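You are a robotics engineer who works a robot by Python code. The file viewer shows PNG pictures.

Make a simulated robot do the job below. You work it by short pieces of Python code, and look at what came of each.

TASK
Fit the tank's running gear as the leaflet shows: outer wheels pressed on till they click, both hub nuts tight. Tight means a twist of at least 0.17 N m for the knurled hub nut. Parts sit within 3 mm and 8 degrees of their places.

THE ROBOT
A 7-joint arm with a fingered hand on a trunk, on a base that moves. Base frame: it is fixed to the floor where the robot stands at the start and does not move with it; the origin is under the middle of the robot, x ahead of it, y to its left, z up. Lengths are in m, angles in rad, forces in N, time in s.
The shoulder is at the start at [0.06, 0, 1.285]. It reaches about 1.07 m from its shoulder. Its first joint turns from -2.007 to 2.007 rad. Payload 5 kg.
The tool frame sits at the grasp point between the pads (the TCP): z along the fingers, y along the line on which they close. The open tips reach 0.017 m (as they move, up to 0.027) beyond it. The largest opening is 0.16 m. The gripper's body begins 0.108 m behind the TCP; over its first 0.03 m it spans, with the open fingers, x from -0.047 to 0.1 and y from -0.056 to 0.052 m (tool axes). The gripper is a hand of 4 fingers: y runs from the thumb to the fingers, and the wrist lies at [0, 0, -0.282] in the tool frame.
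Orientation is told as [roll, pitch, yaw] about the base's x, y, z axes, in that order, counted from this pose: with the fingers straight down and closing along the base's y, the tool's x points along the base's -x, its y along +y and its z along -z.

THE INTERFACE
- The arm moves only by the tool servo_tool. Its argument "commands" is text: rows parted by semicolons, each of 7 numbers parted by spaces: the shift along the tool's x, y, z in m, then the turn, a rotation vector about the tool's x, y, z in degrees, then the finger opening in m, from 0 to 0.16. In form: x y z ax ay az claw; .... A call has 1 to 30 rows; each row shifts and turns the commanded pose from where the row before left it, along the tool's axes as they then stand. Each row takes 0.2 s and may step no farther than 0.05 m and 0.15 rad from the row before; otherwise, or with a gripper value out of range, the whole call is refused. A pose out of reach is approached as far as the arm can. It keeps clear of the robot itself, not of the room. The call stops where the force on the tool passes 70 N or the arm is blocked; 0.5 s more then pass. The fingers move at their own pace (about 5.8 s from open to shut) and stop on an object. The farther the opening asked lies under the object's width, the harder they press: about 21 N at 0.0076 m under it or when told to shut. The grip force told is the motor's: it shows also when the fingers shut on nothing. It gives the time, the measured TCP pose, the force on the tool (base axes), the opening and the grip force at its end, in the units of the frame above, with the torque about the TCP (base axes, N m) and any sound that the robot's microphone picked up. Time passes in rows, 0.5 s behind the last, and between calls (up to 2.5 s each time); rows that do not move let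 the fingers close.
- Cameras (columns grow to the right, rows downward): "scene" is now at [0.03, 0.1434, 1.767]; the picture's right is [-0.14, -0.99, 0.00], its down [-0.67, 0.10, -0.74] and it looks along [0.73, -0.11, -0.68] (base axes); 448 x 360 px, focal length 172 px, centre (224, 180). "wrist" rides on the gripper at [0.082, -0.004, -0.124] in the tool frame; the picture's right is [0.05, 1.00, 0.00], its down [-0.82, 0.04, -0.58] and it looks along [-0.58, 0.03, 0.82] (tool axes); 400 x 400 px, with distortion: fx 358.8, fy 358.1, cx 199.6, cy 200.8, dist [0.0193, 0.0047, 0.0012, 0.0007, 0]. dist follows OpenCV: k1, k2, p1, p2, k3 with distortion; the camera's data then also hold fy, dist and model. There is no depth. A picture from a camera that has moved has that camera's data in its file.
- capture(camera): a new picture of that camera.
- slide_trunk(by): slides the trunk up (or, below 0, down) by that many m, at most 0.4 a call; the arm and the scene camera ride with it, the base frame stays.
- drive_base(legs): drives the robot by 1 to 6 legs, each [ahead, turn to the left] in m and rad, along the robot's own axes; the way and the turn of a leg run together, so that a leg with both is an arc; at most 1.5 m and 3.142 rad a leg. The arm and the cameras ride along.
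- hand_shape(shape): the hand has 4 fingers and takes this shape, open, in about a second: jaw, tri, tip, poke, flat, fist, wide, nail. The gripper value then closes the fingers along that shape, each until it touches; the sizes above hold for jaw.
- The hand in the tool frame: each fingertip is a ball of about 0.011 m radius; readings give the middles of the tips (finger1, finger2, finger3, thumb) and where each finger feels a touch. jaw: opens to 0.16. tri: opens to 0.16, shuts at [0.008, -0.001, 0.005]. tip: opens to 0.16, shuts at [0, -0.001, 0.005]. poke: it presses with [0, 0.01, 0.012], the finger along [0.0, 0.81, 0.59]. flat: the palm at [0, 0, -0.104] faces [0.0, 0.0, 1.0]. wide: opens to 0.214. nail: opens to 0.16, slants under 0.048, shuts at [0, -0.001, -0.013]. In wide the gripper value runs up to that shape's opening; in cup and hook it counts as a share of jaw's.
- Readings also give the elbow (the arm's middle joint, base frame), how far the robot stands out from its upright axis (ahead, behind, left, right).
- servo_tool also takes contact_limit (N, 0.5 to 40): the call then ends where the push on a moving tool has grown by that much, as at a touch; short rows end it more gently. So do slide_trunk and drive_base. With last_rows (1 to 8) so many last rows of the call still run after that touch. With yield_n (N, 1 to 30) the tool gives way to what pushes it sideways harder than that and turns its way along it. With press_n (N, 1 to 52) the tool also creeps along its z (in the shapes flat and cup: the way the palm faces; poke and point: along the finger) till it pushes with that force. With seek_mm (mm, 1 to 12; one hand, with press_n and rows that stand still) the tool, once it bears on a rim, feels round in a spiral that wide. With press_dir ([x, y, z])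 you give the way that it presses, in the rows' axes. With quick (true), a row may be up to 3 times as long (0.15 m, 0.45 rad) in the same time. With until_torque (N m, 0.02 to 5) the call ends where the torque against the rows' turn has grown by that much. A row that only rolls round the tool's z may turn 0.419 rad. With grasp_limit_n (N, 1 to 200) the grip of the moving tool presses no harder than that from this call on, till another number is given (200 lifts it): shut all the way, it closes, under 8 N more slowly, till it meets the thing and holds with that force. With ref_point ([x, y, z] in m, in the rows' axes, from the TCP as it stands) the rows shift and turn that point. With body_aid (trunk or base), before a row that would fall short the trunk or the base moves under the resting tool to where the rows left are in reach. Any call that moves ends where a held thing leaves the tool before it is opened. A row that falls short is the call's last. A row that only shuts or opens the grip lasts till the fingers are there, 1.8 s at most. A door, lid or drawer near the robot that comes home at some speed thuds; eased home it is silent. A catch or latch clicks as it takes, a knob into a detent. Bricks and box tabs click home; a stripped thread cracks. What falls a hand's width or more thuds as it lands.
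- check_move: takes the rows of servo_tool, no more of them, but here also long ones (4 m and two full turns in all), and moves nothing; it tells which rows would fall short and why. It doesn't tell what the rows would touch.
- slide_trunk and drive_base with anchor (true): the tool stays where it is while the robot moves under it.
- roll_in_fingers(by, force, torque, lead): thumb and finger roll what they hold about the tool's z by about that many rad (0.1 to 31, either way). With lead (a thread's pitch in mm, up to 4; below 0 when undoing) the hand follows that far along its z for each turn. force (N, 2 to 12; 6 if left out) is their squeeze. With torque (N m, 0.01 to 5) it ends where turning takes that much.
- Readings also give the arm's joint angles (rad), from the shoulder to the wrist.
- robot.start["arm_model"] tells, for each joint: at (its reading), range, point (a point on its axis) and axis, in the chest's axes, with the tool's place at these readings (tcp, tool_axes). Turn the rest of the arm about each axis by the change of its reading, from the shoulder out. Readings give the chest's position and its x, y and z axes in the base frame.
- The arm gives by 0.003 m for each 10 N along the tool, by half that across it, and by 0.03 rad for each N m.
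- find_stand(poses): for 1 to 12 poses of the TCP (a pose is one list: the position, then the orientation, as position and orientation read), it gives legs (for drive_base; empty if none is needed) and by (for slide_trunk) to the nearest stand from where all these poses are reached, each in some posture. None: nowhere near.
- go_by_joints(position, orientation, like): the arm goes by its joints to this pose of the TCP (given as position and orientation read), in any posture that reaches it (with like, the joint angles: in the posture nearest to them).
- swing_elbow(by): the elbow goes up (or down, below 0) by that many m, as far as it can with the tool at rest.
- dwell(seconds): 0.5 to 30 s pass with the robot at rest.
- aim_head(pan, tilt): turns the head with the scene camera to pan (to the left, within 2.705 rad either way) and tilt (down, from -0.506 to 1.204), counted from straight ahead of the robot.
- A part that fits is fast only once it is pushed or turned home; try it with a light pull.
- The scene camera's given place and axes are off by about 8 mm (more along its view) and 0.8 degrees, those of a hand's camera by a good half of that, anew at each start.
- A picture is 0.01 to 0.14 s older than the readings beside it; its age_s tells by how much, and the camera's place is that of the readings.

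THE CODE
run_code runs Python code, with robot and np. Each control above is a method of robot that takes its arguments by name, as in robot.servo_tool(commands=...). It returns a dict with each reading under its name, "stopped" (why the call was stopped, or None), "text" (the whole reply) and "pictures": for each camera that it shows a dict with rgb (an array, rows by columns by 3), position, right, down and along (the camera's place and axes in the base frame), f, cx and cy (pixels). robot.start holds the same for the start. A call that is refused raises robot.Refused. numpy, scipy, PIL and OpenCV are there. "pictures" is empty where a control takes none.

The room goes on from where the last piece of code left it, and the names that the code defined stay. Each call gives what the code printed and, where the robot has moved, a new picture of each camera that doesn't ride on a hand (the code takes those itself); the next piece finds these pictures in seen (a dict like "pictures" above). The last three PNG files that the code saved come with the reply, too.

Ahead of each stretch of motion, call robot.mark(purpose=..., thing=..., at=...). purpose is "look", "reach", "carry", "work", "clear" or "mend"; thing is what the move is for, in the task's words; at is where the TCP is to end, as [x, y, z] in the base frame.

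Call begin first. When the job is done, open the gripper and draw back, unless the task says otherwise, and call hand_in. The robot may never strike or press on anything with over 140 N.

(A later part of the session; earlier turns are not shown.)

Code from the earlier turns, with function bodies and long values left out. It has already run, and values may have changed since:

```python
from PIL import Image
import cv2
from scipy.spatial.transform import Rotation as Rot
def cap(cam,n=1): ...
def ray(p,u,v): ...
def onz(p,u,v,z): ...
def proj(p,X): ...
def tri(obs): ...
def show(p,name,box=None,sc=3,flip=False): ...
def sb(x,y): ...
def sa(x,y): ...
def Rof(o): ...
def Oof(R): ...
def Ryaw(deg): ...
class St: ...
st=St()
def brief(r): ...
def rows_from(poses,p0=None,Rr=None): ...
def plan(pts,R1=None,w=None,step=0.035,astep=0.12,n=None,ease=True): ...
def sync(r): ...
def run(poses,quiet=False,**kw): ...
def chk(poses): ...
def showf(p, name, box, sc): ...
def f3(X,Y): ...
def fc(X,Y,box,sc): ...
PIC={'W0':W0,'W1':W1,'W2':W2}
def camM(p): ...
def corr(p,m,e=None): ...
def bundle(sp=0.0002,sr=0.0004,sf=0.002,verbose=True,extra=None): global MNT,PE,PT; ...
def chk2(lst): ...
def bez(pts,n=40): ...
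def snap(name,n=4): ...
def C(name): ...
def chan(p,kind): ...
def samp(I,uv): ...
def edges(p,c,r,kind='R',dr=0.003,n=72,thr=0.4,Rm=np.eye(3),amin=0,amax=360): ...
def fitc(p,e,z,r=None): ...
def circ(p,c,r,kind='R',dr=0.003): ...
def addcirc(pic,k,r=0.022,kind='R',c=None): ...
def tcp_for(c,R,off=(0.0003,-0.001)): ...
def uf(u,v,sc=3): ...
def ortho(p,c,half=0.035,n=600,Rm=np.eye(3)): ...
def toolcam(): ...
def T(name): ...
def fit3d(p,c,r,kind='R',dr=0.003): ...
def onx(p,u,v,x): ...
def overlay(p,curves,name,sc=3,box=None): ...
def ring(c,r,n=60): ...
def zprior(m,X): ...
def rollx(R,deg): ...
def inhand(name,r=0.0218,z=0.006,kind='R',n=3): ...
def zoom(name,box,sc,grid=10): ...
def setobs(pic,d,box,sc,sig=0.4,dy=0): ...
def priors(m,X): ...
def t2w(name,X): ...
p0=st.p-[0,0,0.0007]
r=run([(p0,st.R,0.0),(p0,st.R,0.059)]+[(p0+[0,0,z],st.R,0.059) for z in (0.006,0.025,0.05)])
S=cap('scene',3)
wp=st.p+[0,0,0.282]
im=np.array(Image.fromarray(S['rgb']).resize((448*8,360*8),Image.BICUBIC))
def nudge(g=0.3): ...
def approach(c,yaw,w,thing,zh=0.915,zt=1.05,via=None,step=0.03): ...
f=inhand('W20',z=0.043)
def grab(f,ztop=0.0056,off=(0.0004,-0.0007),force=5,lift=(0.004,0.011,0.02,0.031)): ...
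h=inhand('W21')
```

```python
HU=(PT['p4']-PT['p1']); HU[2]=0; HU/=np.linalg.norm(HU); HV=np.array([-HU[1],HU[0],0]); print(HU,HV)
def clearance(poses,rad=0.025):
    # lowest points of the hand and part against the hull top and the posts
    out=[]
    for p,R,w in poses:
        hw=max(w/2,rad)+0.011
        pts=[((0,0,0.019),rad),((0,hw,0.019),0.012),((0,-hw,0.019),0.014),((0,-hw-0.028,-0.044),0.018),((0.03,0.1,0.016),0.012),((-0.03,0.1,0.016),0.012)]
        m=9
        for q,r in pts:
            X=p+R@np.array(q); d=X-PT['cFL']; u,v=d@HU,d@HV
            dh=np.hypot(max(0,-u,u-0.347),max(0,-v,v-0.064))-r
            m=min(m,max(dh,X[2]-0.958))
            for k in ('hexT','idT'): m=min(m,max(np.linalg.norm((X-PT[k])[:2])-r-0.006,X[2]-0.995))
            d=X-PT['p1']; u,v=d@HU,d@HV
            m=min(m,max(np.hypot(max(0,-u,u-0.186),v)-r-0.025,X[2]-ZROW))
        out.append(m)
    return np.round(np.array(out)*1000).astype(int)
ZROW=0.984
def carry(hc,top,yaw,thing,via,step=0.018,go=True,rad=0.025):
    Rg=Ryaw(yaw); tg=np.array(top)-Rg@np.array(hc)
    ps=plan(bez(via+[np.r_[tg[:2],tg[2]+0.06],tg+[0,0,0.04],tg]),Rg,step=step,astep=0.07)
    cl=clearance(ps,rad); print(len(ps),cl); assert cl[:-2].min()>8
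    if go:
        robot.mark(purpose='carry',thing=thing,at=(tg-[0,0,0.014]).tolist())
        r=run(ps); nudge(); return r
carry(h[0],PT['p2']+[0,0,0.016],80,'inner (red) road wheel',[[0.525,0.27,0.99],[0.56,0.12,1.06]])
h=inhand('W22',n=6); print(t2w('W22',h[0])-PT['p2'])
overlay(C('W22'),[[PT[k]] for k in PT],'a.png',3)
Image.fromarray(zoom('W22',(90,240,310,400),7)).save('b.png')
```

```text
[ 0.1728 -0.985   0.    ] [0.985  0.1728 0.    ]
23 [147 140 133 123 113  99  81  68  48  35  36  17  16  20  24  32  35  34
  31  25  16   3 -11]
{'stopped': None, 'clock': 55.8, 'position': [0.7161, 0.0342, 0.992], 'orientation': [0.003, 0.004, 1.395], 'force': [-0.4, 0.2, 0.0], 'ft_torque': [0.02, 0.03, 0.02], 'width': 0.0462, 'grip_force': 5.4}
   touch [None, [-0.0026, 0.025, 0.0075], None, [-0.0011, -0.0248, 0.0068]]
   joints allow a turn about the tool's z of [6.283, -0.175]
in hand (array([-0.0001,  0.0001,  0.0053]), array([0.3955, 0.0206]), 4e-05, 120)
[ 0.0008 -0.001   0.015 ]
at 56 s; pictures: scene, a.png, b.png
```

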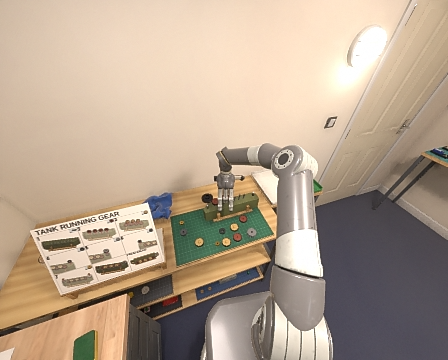

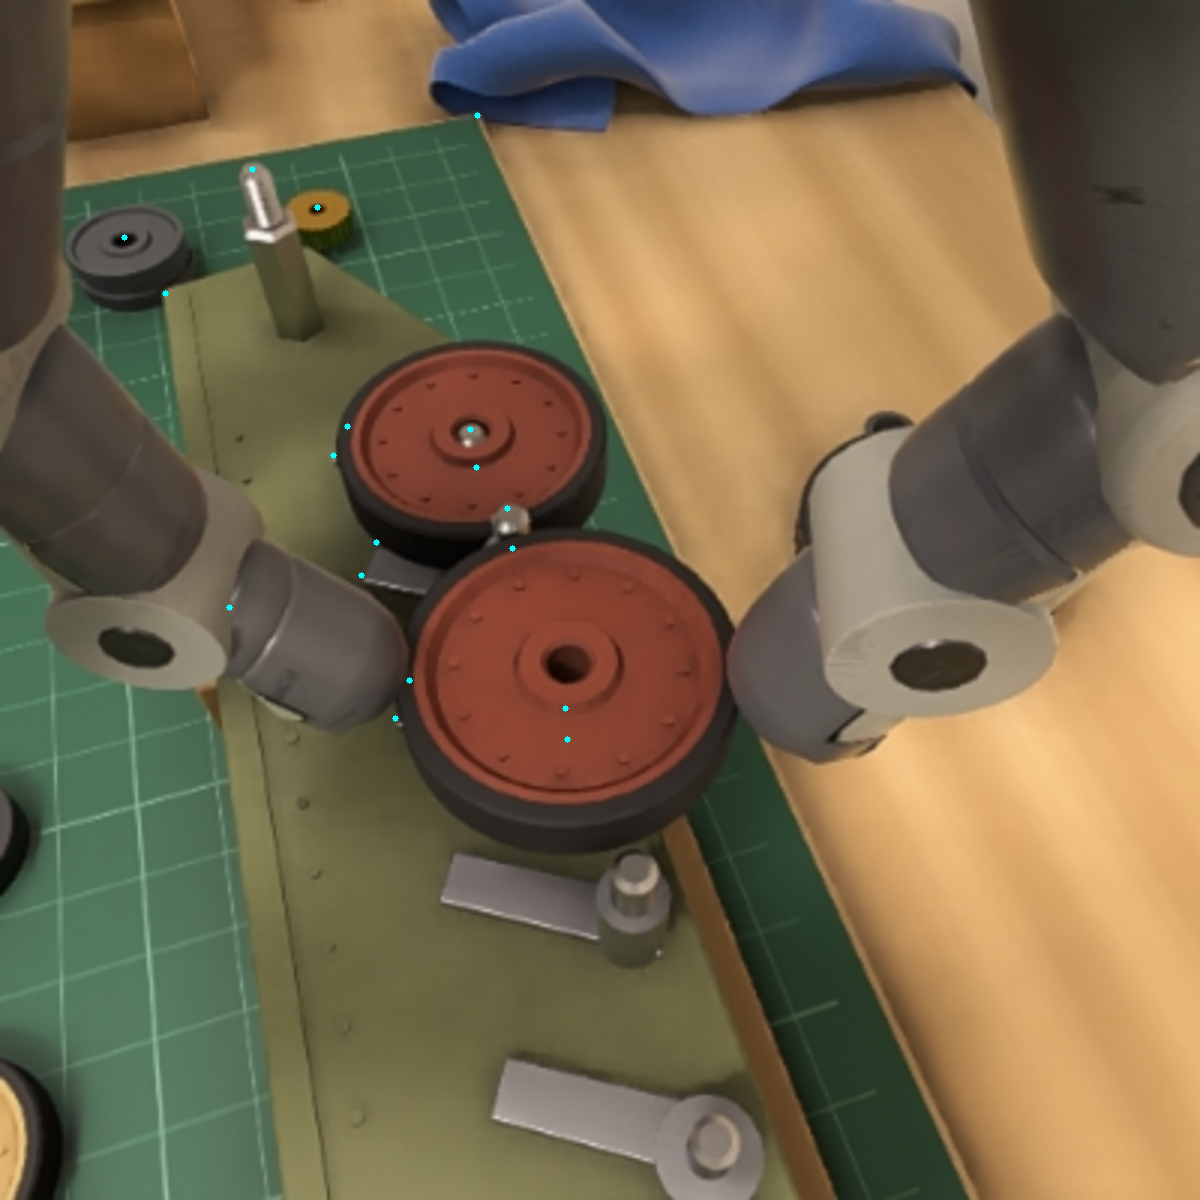

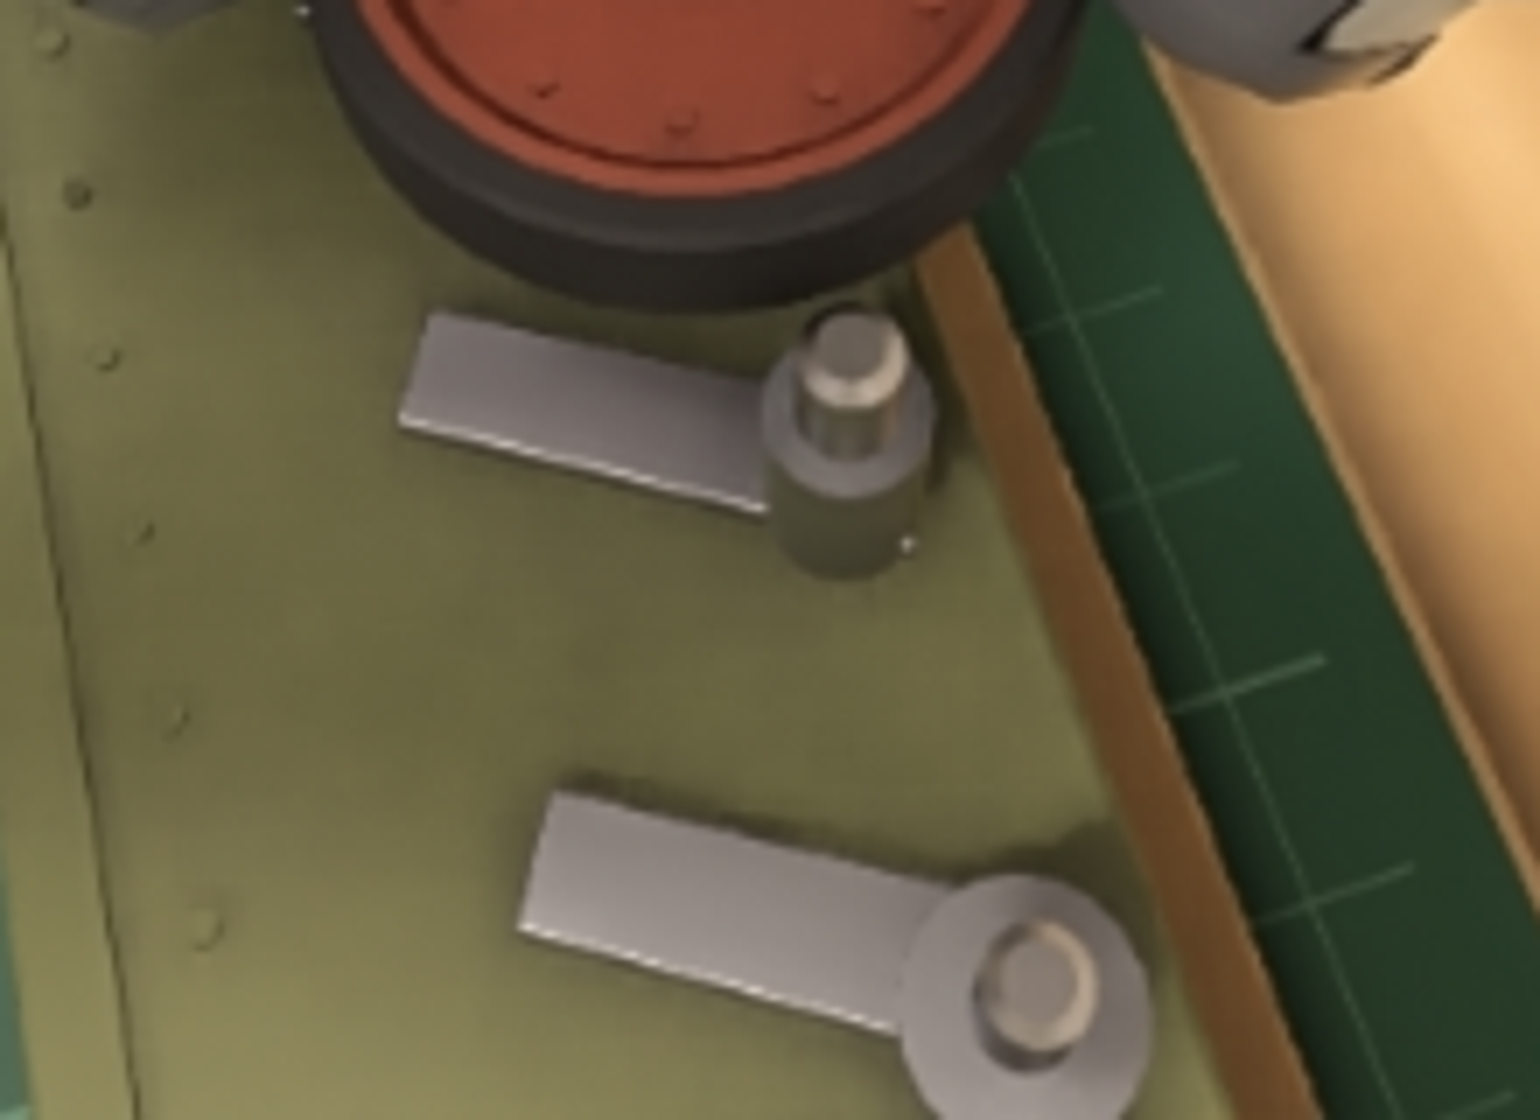

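```python
setobs('W22',dict(q2=(853,346),s2=(848,414),p3=(1041,981),c3=(1026,1009),a4a=(434,310),a4b=(398,422),a5a=(553,791),a5b=(517,929)),(90,240),7)
setobs('W22',dict(hexT=(256,174),nutA=(317,209),matBL=(478,118),idler=(125,239),q1=(510,517),cFL=(168,296)),(0,0),3,0.5)
setobs('W1',dict(a5a=(147,890),a5b=(194,909),a6a=(394,895),a6b=(440,915),a7a=(640,904),a7b=(688,925)),(210,115),11,0.5,495)
_pr0=priors
def priors(m,X):
    r=list(_pr0(m,X))
    for seq in (['p1','q1','p2','q2','p3','q3','p4'],['a%da'%i for i in range(1,8)],['a%db'%i for i in range(1,8)]):
        d=(X['p4']-X['p1'])[:2]/6
        for a,b in zip(seq,seq[1:]):
            if a in X and b in X: r+=list(((X[b]-X[a])[:2]-d)/0.0001)
    return np.array(r)
import time
t=time.time(); bundle(sp=0.0007,sr=0.001,extra=priors,verbose=False); print(time.time()-t,MNT)
def align(name,pin,r=0.0218,z=0.006,kind='R'):
    h=fit3d(T(name),[0,-0.001,z],r,kind); wc=t2w(name,h[0]); dl=PT[pin]-wc; print('hand',h,'world',wc,'delta',dl); return wc,dl
def lower(wc,dl,ztop,n=8,lim=2.5,extra=0.0):
    assert np.abs(dl[:2]).max()<0.0025
    zs=st.p[2]+(ztop-wc[2])-extra; xy=st.p[:2]+dl[:2]; print('seat z',zs)
    return run([(np.r_[xy,z],st.R,0.0) for z in np.linspace(st.p[2]-0.0005,zs,n)],contact_limit=lim)
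wc,dl=align('W22','p2')
print(fit3d(C('W22'),PT['c1']+[0,0,0.012],0.0218),PT['c1'])
for k in ['p1','q1','p2','q2','p3','q3','p4','hexT','c2','s2']: print(k,PT[k])
lower(wc,dl,PT['c2'][2]+0.012)
inhand('W23'); show(PIC['W23'],'a.png',None,2,True)
```

```text
3.7688565254211426 [-0.0043  0.0022 -0.0003 -0.0019 -0.0032  0.0093  0.0005]
hand (array([-0.0001,  0.0001,  0.005 ]), array([0.4064, 0.0645]), 5e-05, 120) world [0.7158 0.0347 0.9865] delta [-0.0003  0.0003 -0.0159]
(array([0.7045, 0.0948, 0.9732]), array([-0.14  , -0.0764]), 6e-05, 116) [0.7046 0.096  0.9605]
p1 [0.7046 0.0961 0.9708]
q1 [0.71   0.0655 0.9829]
p2 [0.7155 0.035  0.9706]
q2 [0.721  0.0044 0.983 ]
p3 [ 0.7265 -0.0262  0.9707]
q3 [ 0.7319 -0.0567  0.9829]
p4 [ 0.7374 -0.0873  0.9707]
hexT [0.6688 0.1473 0.9942]
c2 [0.7155 0.035  0.9605]
Traceback (most recent call last):
  File "code34", line 23, in <module>
    for k in ['p1','q1','p2','q2','p3','q3','p4','hexT','c2','s2']: print(k,PT[k])
                                                                            ~~^^^
KeyError: 's2'
at 56 s; pictures: none, as the robot has not moved
```

```python
lower(wc,dl,PT['c2'][2]+0.012)
inhand('W23'); show(PIC['W23'],'a.png',None,2,True)
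```

```text
seat z 0.9781285374414949
{'stopped': None, 'clock': 57.7, 'position': [0.7153, 0.0346, 0.9787], 'orientation': [0.001, 0.004, 1.397], 'force': [0.1, -1.6, 0.2], 'ft_torque': [-0.03, -0.02, -0.01], 'width': 0.0462, 'grip_force': 5.3}
   touch [None, [-0.0027, 0.0249, 0.0068], None, [-0.0017, -0.0253, 0.0065]]
   joints allow a turn about the tool's z of [6.283, -0.175]
in hand (array([-0.    ,  0.0001,  0.005 ]), array([0.2886, 2.175 ]), 1e-05, 120)
at 58 s; pictures: scene, a.png
```

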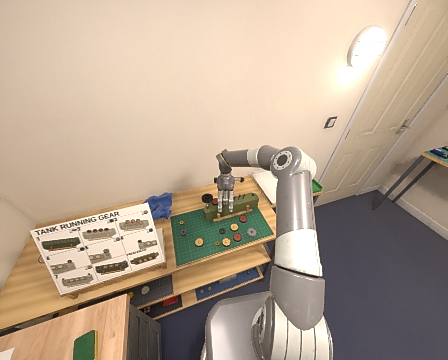

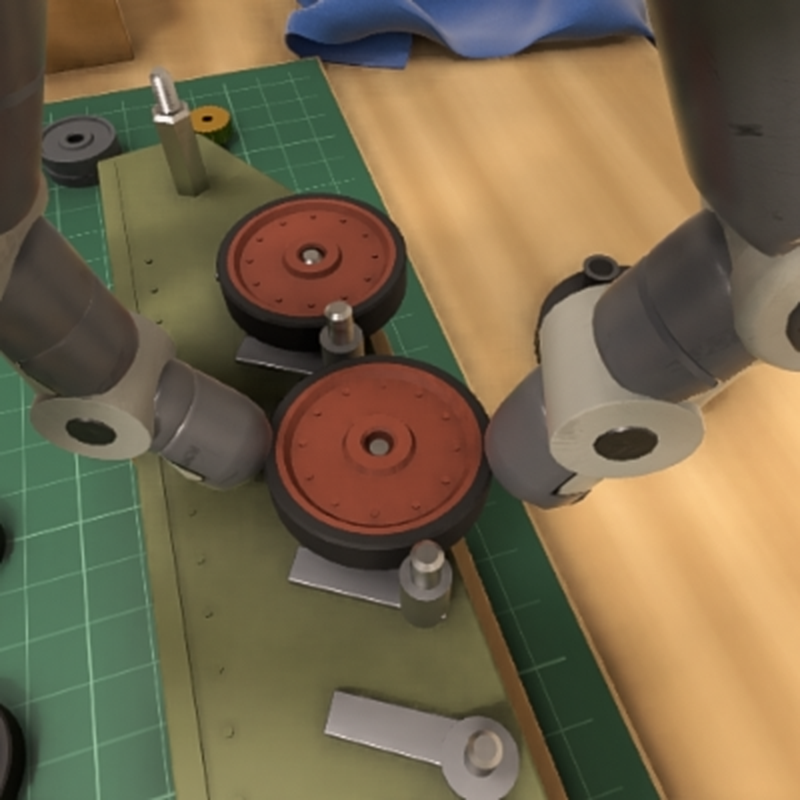

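```python
RW=0.02195
def release(thing,w=0.059,up=(0.006,0.025,0.05),dz=0.0):
    p0=st.p-[0,0,dz]
    robot.mark(purpose='clear',thing=thing,at=(p0+[0,0,up[-1]]).tolist())
    r=run([(p0,st.R,w)]+[(p0+[0,0,z],st.R,w) for z in up]); nudge(); return r
release('inner (red) road wheel')
snap('W24'); print(fit3d(C('W24'),PT['c2']+[0,0,0.012],RW),fit3d(C('W24'),PT['c1']+[0,0,0.012],RW)); show(PIC['W24'],'a.png',None,2,True)
approach(PT['r3'],55,0.059,'inner (red) road wheel',via=[[0.56,0.01,1.06],[0.511,-0.002,1.02]])
f=inhand('W25',r=RW,z=0.043); show(PIC['W25'],'b.png',None,2,True)
```

```text
{'stopped': None, 'clock': 59.8, 'position': [0.7143, 0.0344, 1.0286], 'orientation': [-0.002, 0.002, 1.398], 'force': [0.6, 0.3, -1.1], 'ft_torque': [0.0, 0.02, 0.0], 'width': 0.0589, 'grip_force': 0.0}
   joints allow a turn about the tool's z of [6.283, -0.175]
(array([0.7155, 0.0357, 0.9715]), array([-0.2276, -0.0161]), 4e-05, 120) (array([0.7047, 0.0968, 0.9712]), array([-0.0802, -0.0579]), 5e-05, 116)
{'stopped': None, 'clock': 62.3, 'position': [0.5107, -0.0013, 0.9156], 'orientation': [0.0, -0.007, 0.96], 'force': [-0.8, 0.2, 1.1], 'ft_torque': [-0.03, -0.01, -0.02], 'width': 0.0589, 'grip_force': 0.0}
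   joints allow a turn about the tool's z of [6.283, -1.222]
in hand (array([ 0.0007, -0.0003,  0.0424]), array([0.348 , 0.4338]), 5e-05, 120)
at 62 s; pictures: scene, a.png, b.png
```

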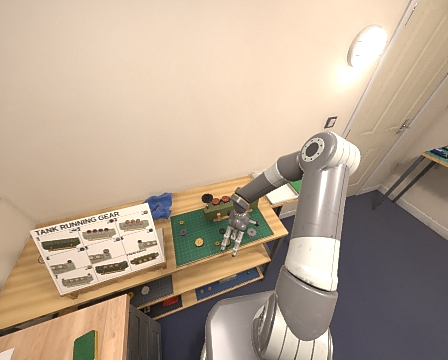

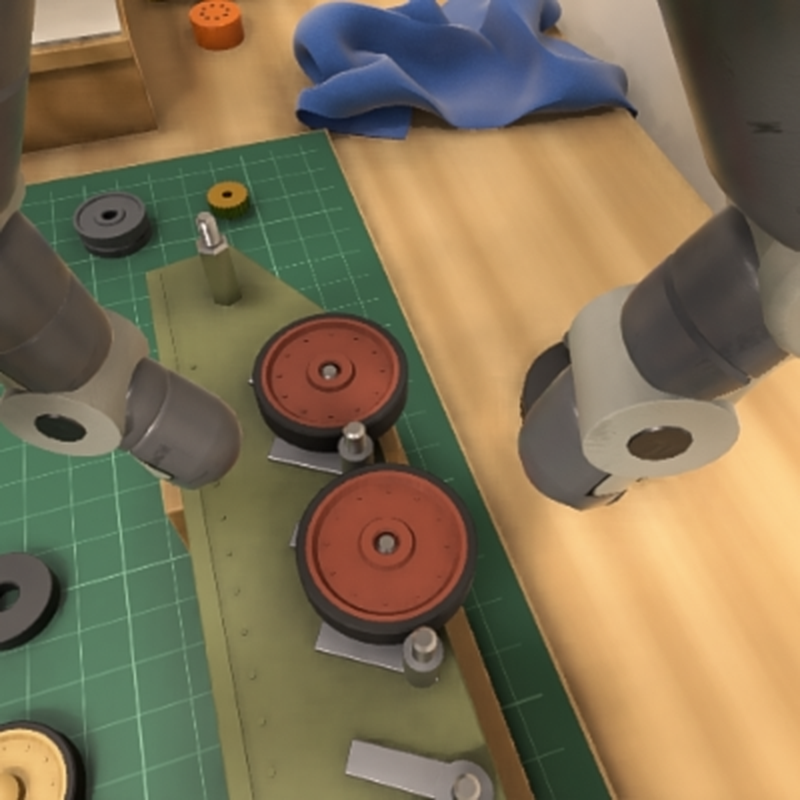

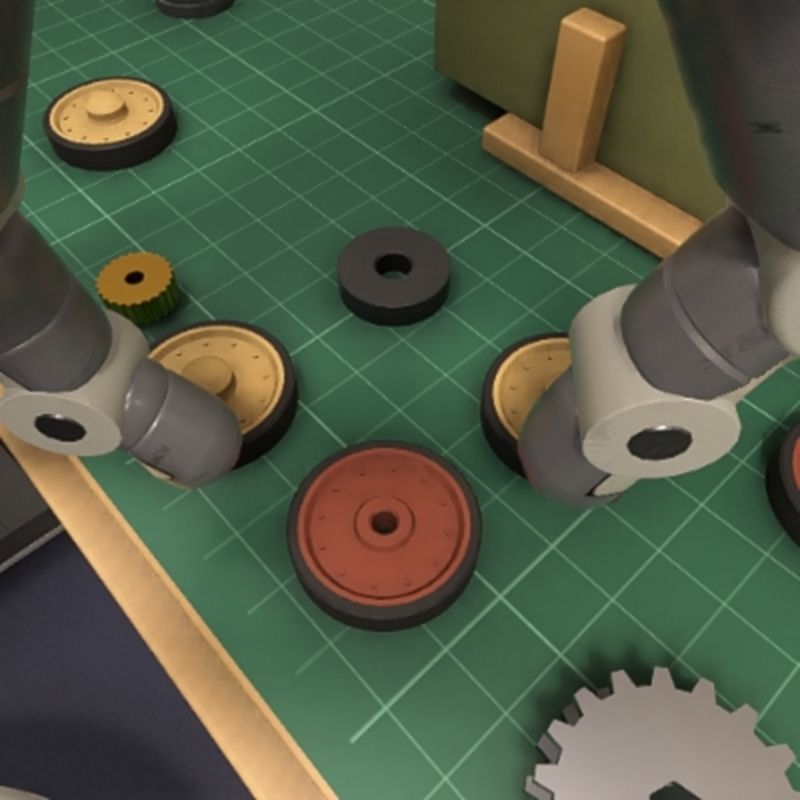

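```python
grab(f[0],ztop=0.006,off=(0,-0.0006))
h=inhand('W26',r=RW); assert abs(h[0][2]-0.006)<0.002 and np.abs(h[1]).max()<2
carry(h[0],PT['p3']+[0,0,0.016],76,'inner (red) road wheel',[[0.52,-0.004,0.99],[0.58,-0.01,1.06]])
h=inhand('W27',r=RW,n=6); print(t2w('W27',h[0])-PT['p3'])
overlay(C('W27'),[[PT[k]] for k in PT],'a.png',3)
Image.fromarray(zoom('W27',(90,240,310,400),7)).save('b.png')
```

```text
{'stopped': None, 'clock': 65.8, 'position': [0.5097, -0.0017, 0.8789], 'orientation': [-0.003, -0.007, 0.963], 'force': [0.4, -0.3, 2.1], 'ft_torque': [-0.03, -0.04, 0.03], 'width': 0.0453, 'grip_force': 4.5}
   mean force [-0.31, 0.0, 2.24]
   touch [None, [-0.0009, 0.0273, 0.0086], None, [0.0037, -0.027, 0.0103]]
   joints allow a turn about the tool's z of [6.283, -1.222]
{'stopped': None, 'clock': 67.2, 'position': [0.5109, -0.0022, 0.9083], 'orientation': [-0.001, -0.007, 0.963], 'force': [-0.1, 0.9, -0.5], 'ft_torque': [-0.01, 0.02, -0.04], 'width': 0.0449, 'grip_force': 5.2}
   touch [None, [-0.0011, 0.0268, 0.0071], None, [0.0016, -0.0229, 0.0081]]
   joints allow a turn about the tool's z of [6.283, -1.222]
[[0.0304, 0.1018, 0.0012], [0.0001, 0.0338, 0.0059], [-0.0302, 0.1008, 0.0024], [-0.0007, -0.0333, 0.0039]]
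in hand (array([-0.0003,  0.0017,  0.0062]), array([-0.5731,  0.6554]), 4e-05, 120)
18 [ 88  84  78  70  64  73  58  40  47  31  33  35  35  33  27  17   3 -10]
{'stopped': None, 'clock': 71.2, 'position': [0.7279, -0.0257, 0.9932], 'orientation': [-0.004, 0.0, 1.324], 'force': [-0.3, -0.3, 0.6], 'ft_torque': [0.0, -0.01, 0.0], 'width': 0.0449, 'grip_force': 5.4}
   touch [None, [-0.0015, 0.0259, 0.0071], None, [0.0017, -0.0226, 0.0086]]
   joints allow a turn about the tool's z of [6.283, -0.175]
in hand (array([-0.0003,  0.0017,  0.0062]), array([-0.5737,  0.7213]), 4e-05, 120)
[-0.0027  0.0015  0.0156]
at 71 s; pictures: scene, a.png, b.png
```

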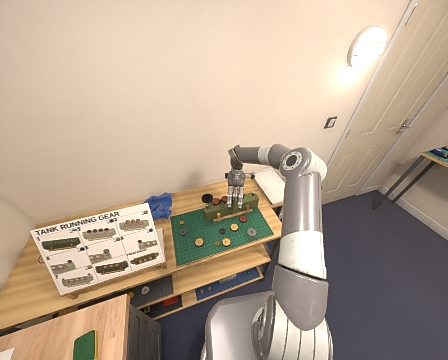

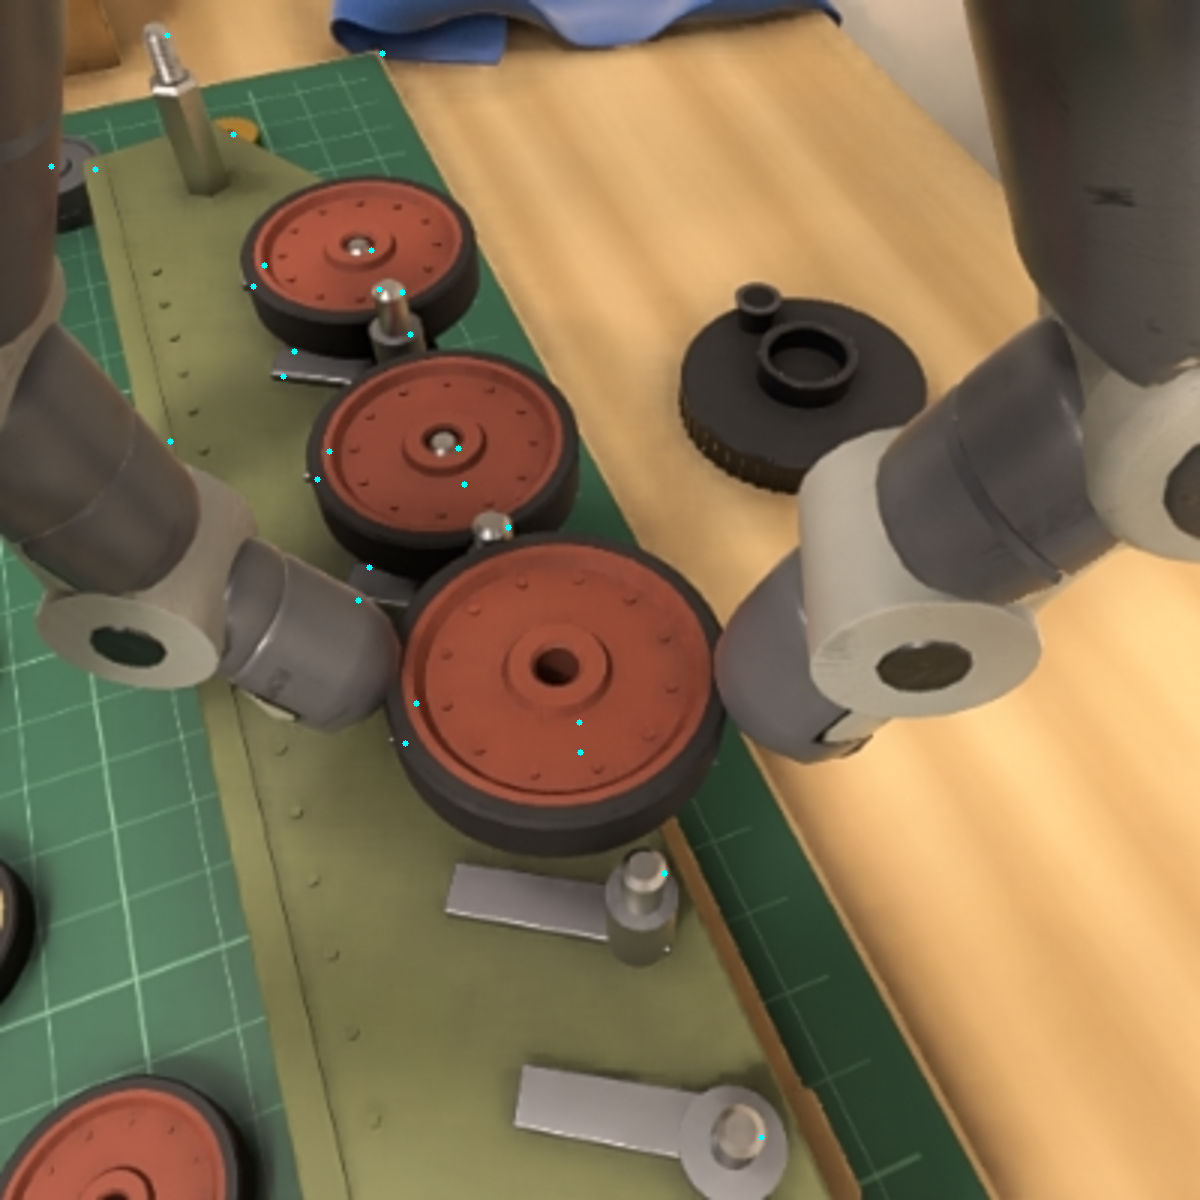

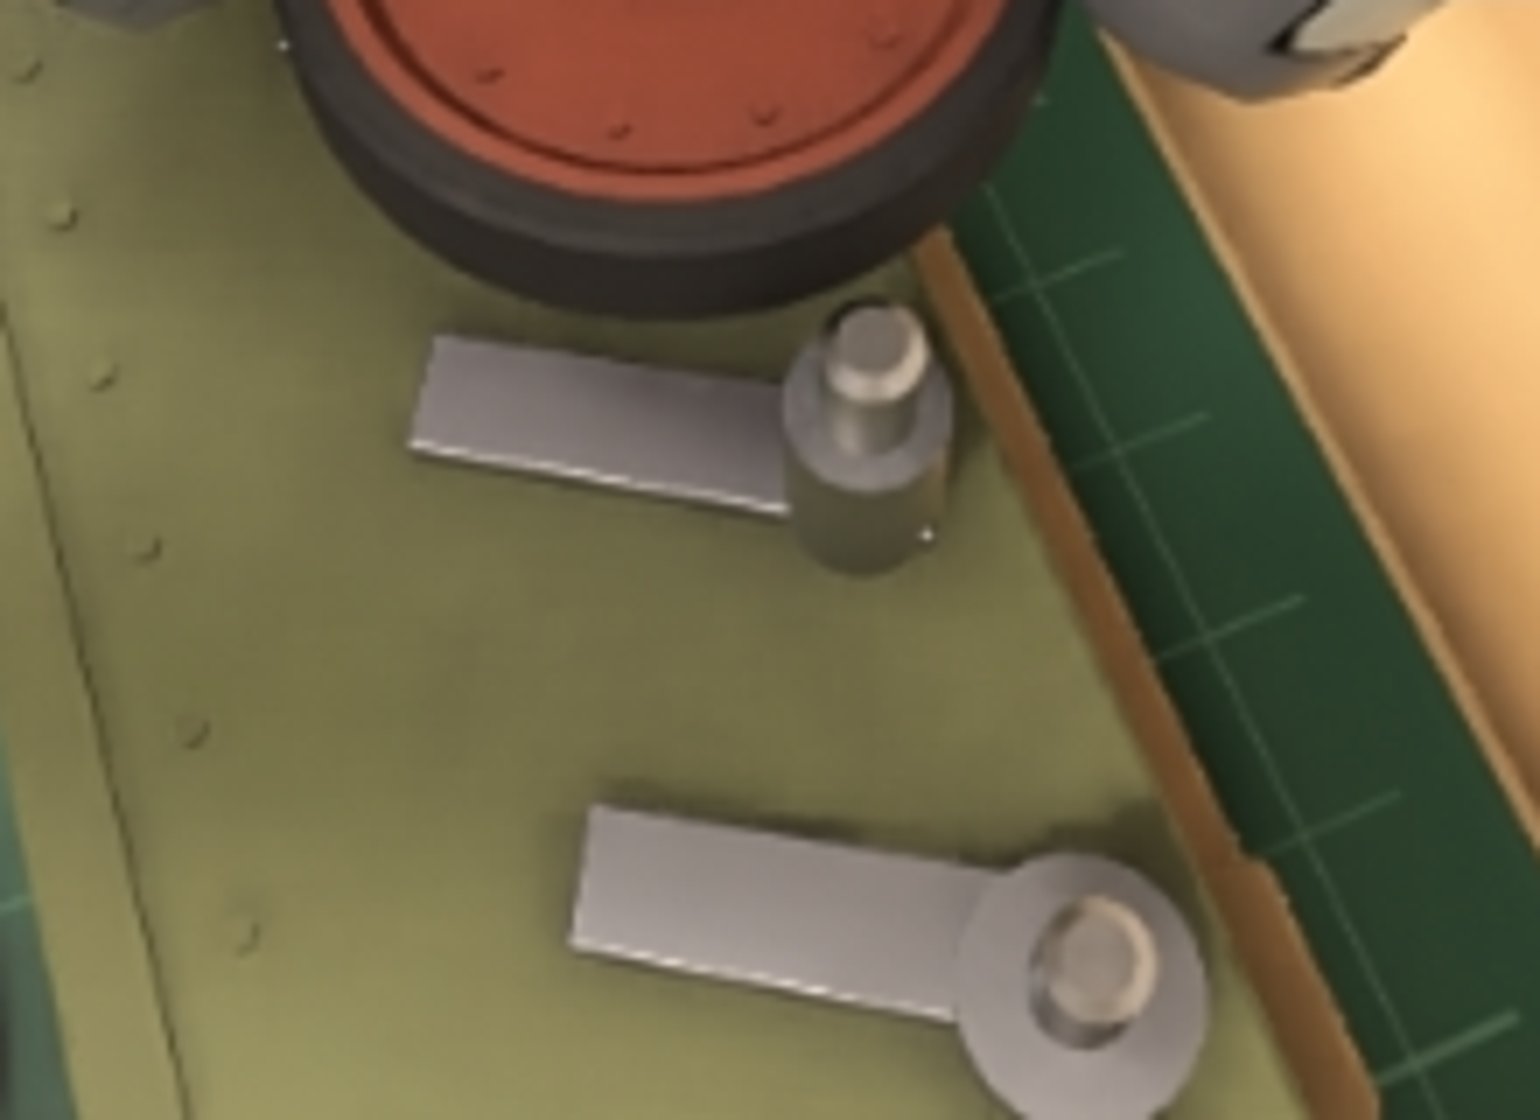

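```python
setobs('W27',dict(q3=(876,341),s3=(868,409),p4=(1100,956),c4=(1083,985),a6a=(436,335),a6b=(407,449),a7a=(594,803),a7b=(568,943)),(90,240),7)
setobs('W27',dict(hexT=(156,31),matBL=(377,53),q1=(388,288),q2=(491,523),cFL=(84,164),a2b=(272,374)),(0,0),3,0.5)
bundle(sp=0.001,sr=0.001,extra=priors,verbose=False); print(MNT,PE['W27'])
wc,dl=align('W27','p3',RW)
print(fit3d(C('W27'),PT['c2']+[0,0,0.012],RW),PT['c2'])
lower(wc,dl,PT['c3'][2]+0.012)
inhand('W28',r=RW); show(PIC['W28'],'a.png',None,2,True)
```

```text
[-0.004   0.0018 -0.0001 -0.0019 -0.0034  0.0096  0.0007] [ 0.0019 -0.0007 -0.0004 -0.0001 -0.0002 -0.0002]
hand (array([-0.0002,  0.002 ,  0.0067]), array([-0.5884,  0.6701]), 3e-05, 120) world [ 0.7254 -0.0254  0.9854] delta [ 0.0003 -0.0005 -0.0148]
(array([0.7147, 0.0352, 0.9716]), array([-0.1619, -0.1646]), 6e-05, 116) [0.7148 0.035  0.9605]
seat z 0.9800218815742896
{'stopped': None, 'clock': 73.2, 'position': [0.7287, -0.0273, 0.9782], 'orientation': [-0.004, -0.002, 1.324], 'force': [-0.6, 0.1, 0.5], 'ft_torque': [-0.03, 0.02, 0.02], 'width': 0.0451, 'grip_force': 5.7}
   touch [None, [-0.001, 0.026, 0.0076], None, [0.002, -0.0231, 0.0075]]
   joints allow a turn about the tool's z of [6.283, -0.175]
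in hand (array([-0.0061,  0.0014,  0.0162]), array([-2.9985, -4.0028]), 0.00011, 117)
at 73 s; pictures: scene, a.png
```

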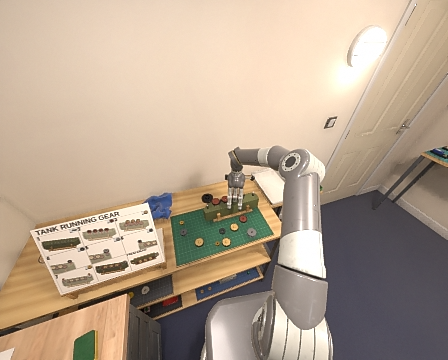

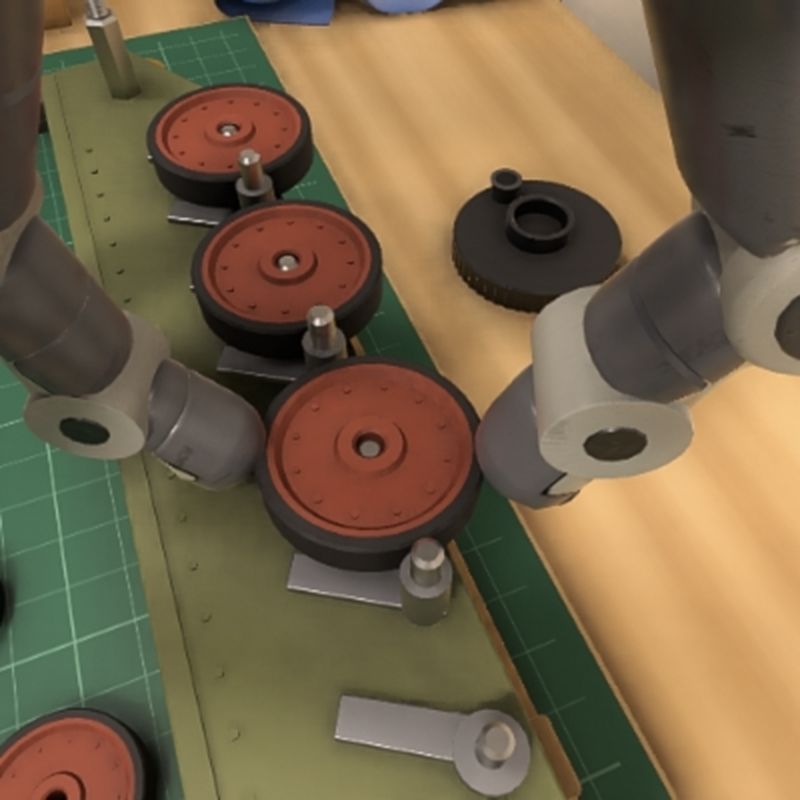

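```python
_f3d=fit3d
def fit3d(p,c,r,kind='R',dr=0.003):
    c2=circ(p,c,r,kind,0.005)[0]
    return _f3d(p,c2,r,kind,0.002)
print(fit3d(T('W28'),[0,0,0.006],RW))
release('inner (red) road wheel')
snap('W29'); print(fit3d(C('W29'),PT['c3']+[0,0,0.012],RW),fit3d(C('W29'),PT['c2']+[0,0,0.012],RW)); show(PIC['W29'],'a.png',None,2,True)
print('block',onz(C('W1'),*f3(824,582),0.921),onz(C('W1'),*f3(863,584),0.921),'rail',onz(C('W1'),*f3(750,640),0.871))
approach(PT['r4'],21,0.059,'inner (red) road wheel',via=[[0.64,-0.05,1.05],[0.615,-0.062,1.05],[0.622,-0.062,1.03]],zh=0.99,step=0.02)
g=tcp_for(PT['r4'],st.R,(0,-0.0007))
run(plan([[g[0],g[1],0.915]],step=0.02)); nudge()
f=inhand('W30',r=RW,z=0.043); show(PIC['W30'],'b.png',None,2,True)
```

```text
(array([-0.0001,  0.0023,  0.0068]), array([-0.3074,  1.2003]), 4e-05, 120)
{'stopped': None, 'clock': 75.3, 'position': [0.73, -0.0253, 1.0298], 'orientation': [-0.006, -0.002, 1.324], 'force': [0.4, -1.1, 0.3], 'ft_torque': [-0.03, 0.03, -0.02], 'width': 0.0586, 'grip_force': 0.2}
   joints allow a turn about the tool's z of [6.283, -0.175]
(array([ 0.7271, -0.0259,  0.9719]), array([-0.0781,  0.078 ]), 4e-05, 120) (array([0.7161, 0.0351, 0.9721]), array([-0.142 , -0.0185]), 5e-05, 116)
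block [ 0.6713 -0.0912  0.921 ] [ 0.674  -0.1089  0.921 ] rail [ 0.6657 -0.0631  0.871 ]
{'stopped': None, 'clock': 77.6, 'position': [0.6245, -0.0629, 0.9898], 'orientation': [0.003, 0.007, 0.363], 'force': [-0.7, 0.4, 0.1], 'ft_torque': [0.03, 0.0, 0.01], 'width': 0.0586, 'grip_force': 0.0}
   joints allow a turn about the tool's z of [6.283, -1.222]
{'stopped': None, 'clock': 78.8, 'position': [0.6268, -0.0607, 0.9139], 'orientation': [0.001, 0.006, 0.368], 'force': [-0.2, -0.5, -0.6], 'ft_torque': [-0.01, -0.02, 0.0], 'width': 0.0586, 'grip_force': 0.0}
   joints allow a turn about the tool's z of [6.283, -1.396]
in hand (array([-0.0002, -0.0006,  0.0423]), array([ 0.1966, -0.3828]), 4e-05, 120)
at 79 s; pictures: scene, a.png, b.png
```

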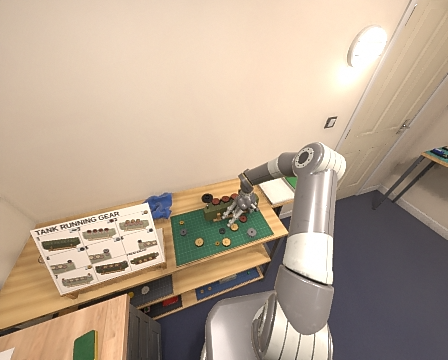

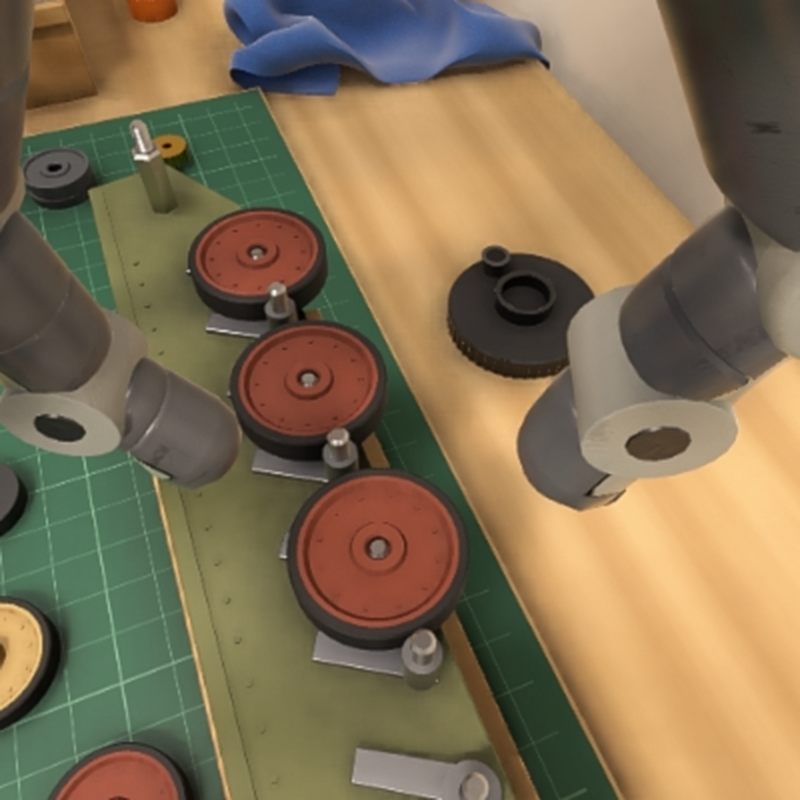

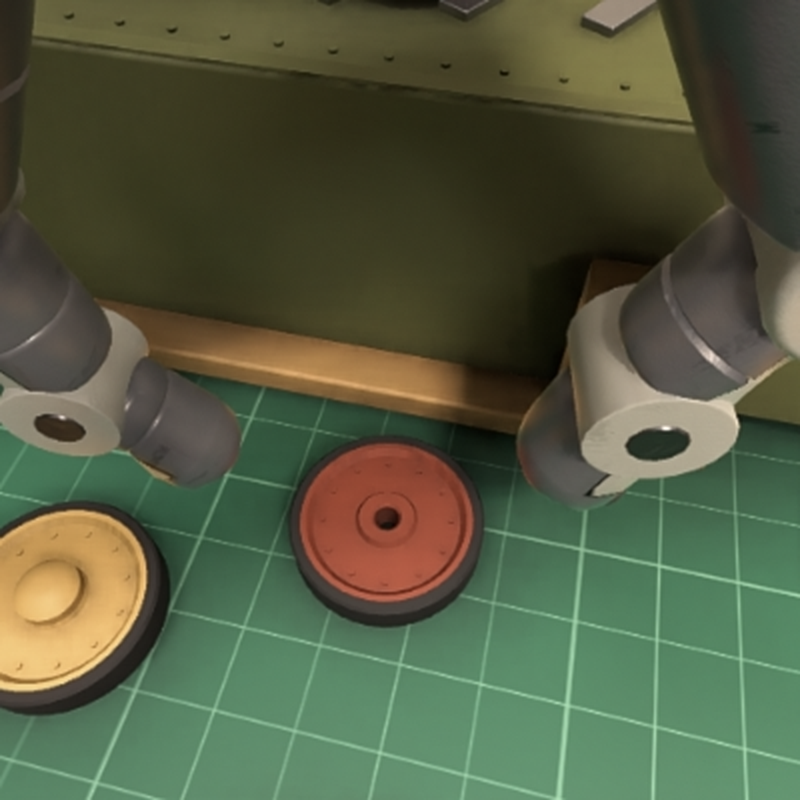

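```python
def grab(f,ztop=0.0065,off=(0,-0.0004),force=5,lift=(0.004,0.011,0.02,0.031),wc=0.0):
    d=np.array(f)-[off[0],off[1],ztop+0.0012]; tg=st.p+st.R@d; w=st.w
    run(plan(bez([tg+[0,0,0.02],tg]),step=0.012),quiet=True)
    r=run([(st.p,st.R,w)]*3+[(st.p,st.R,wc)]*2,press_n=3,grasp_limit_n=force); print(r['fingertips'])
    assert r['grip_force']>0.6*force
    st.p[2]=r['position'][2]-0.0009; p0=st.p.copy()
    r=run([(p0+[0,0,z],st.R,wc) for z in lift]); print(r['fingertips']); nudge()
grab(f[0],wc=0.042)
h=inhand('W31',r=RW); show(PIC['W31'],'a.png',None,2,True)
```

```text
{'stopped': None, 'clock': 81.8, 'position': [0.6259, -0.0611, 0.8785], 'orientation': [-0.001, 0.006, 0.367], 'force': [1.2, -1.0, 2.3], 'ft_torque': [-0.05, -0.06, 0.01], 'width': 0.0471, 'grip_force': 4.6}
   mean force [0.23, -0.2, 2.03]
   touch [None, [-0.0013, 0.0245, 0.0077], None, [-0.0022, -0.0319, 0.012]]
   joints allow a turn about the tool's z of [6.283, -1.396]
[[0.0298, 0.1078, -0.0024], [0.0, 0.032, 0.0065], [-0.031, 0.1072, -0.0015], [-0.0003, -0.0357, 0.0037]]
{'stopped': None, 'clock': 83.1, 'position': [0.6259, -0.0602, 0.9084], 'orientation': [-0.001, 0.006, 0.367], 'force': [0.7, 0.6, 0.0], 'ft_torque': [0.01, 0.04, 0.0], 'width': 0.0462, 'grip_force': 5.0}
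   touch [None, [0.0, 0.0251, 0.007], None, [-0.0017, -0.0244, 0.0066]]
   joints allow a turn about the tool's z of [6.283, -1.396]
[[0.0292, 0.1002, 0.0019], [0.0001, 0.0327, 0.0059], [-0.0301, 0.1, 0.0023], [0.0, -0.0349, 0.0039]]
in hand (array([0.0006, 0.0001, 0.0065]), array([ 0.1886, -0.1529]), 4e-05, 120)
at 83 s; pictures: scene, a.png
```

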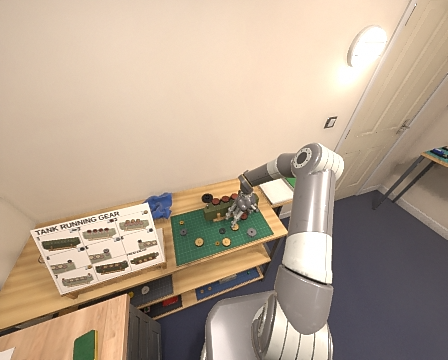

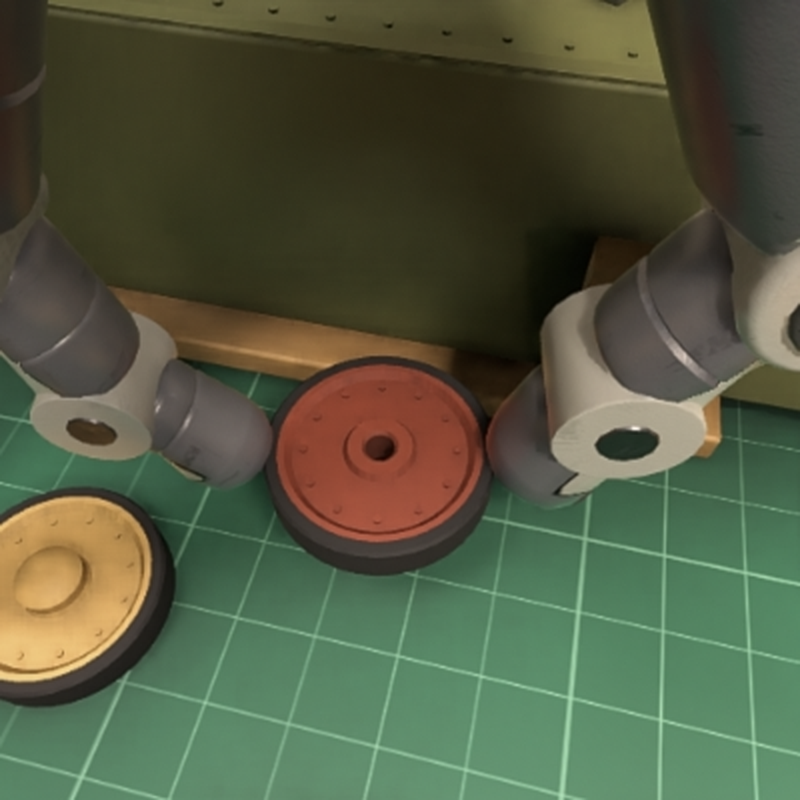

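```python
carry(h[0],PT['p4']+[0,0,0.016],72,'inner (red) road wheel',[[0.60,-0.064,0.97],[0.60,-0.066,1.05],[0.63,-0.07,1.05]],step=0.016)
h=inhand('W32',r=RW,n=6); print(t2w('W32',h[0])-PT['p4'])
overlay(C('W32'),[[PT[k]] for k in PT],'a.png',3)
Image.fromarray(zoom('W32',(90,240,310,400),7)).save('b.png')
show(PIC['W32'],'c.png',None,3,True)
```

```text
17 [ 21  23  31  37  36  33  33  42  32  37  28  26  26  26  15   2 -10]
{'stopped': None, 'clock': 87.0, 'position': [0.7376, -0.086, 0.9908], 'orientation': [-0.003, 0.003, 1.255], 'force': [0.1, -0.5, -0.9], 'ft_torque': [-0.03, -0.03, 0.04], 'width': 0.0462, 'grip_force': 5.5}
   touch [None, [-0.0004, 0.0253, 0.0068], None, [-0.0014, -0.0249, 0.0063]]
   joints allow a turn about the tool's z of [6.283, 0.0]
in hand (array([0.0006, 0.0002, 0.0065]), array([ 0.2411, -0.1073]), 4e-05, 120)
[0.0006 0.0015 0.0133]
at 87 s; pictures: scene, a.png, b.png, c.png
```

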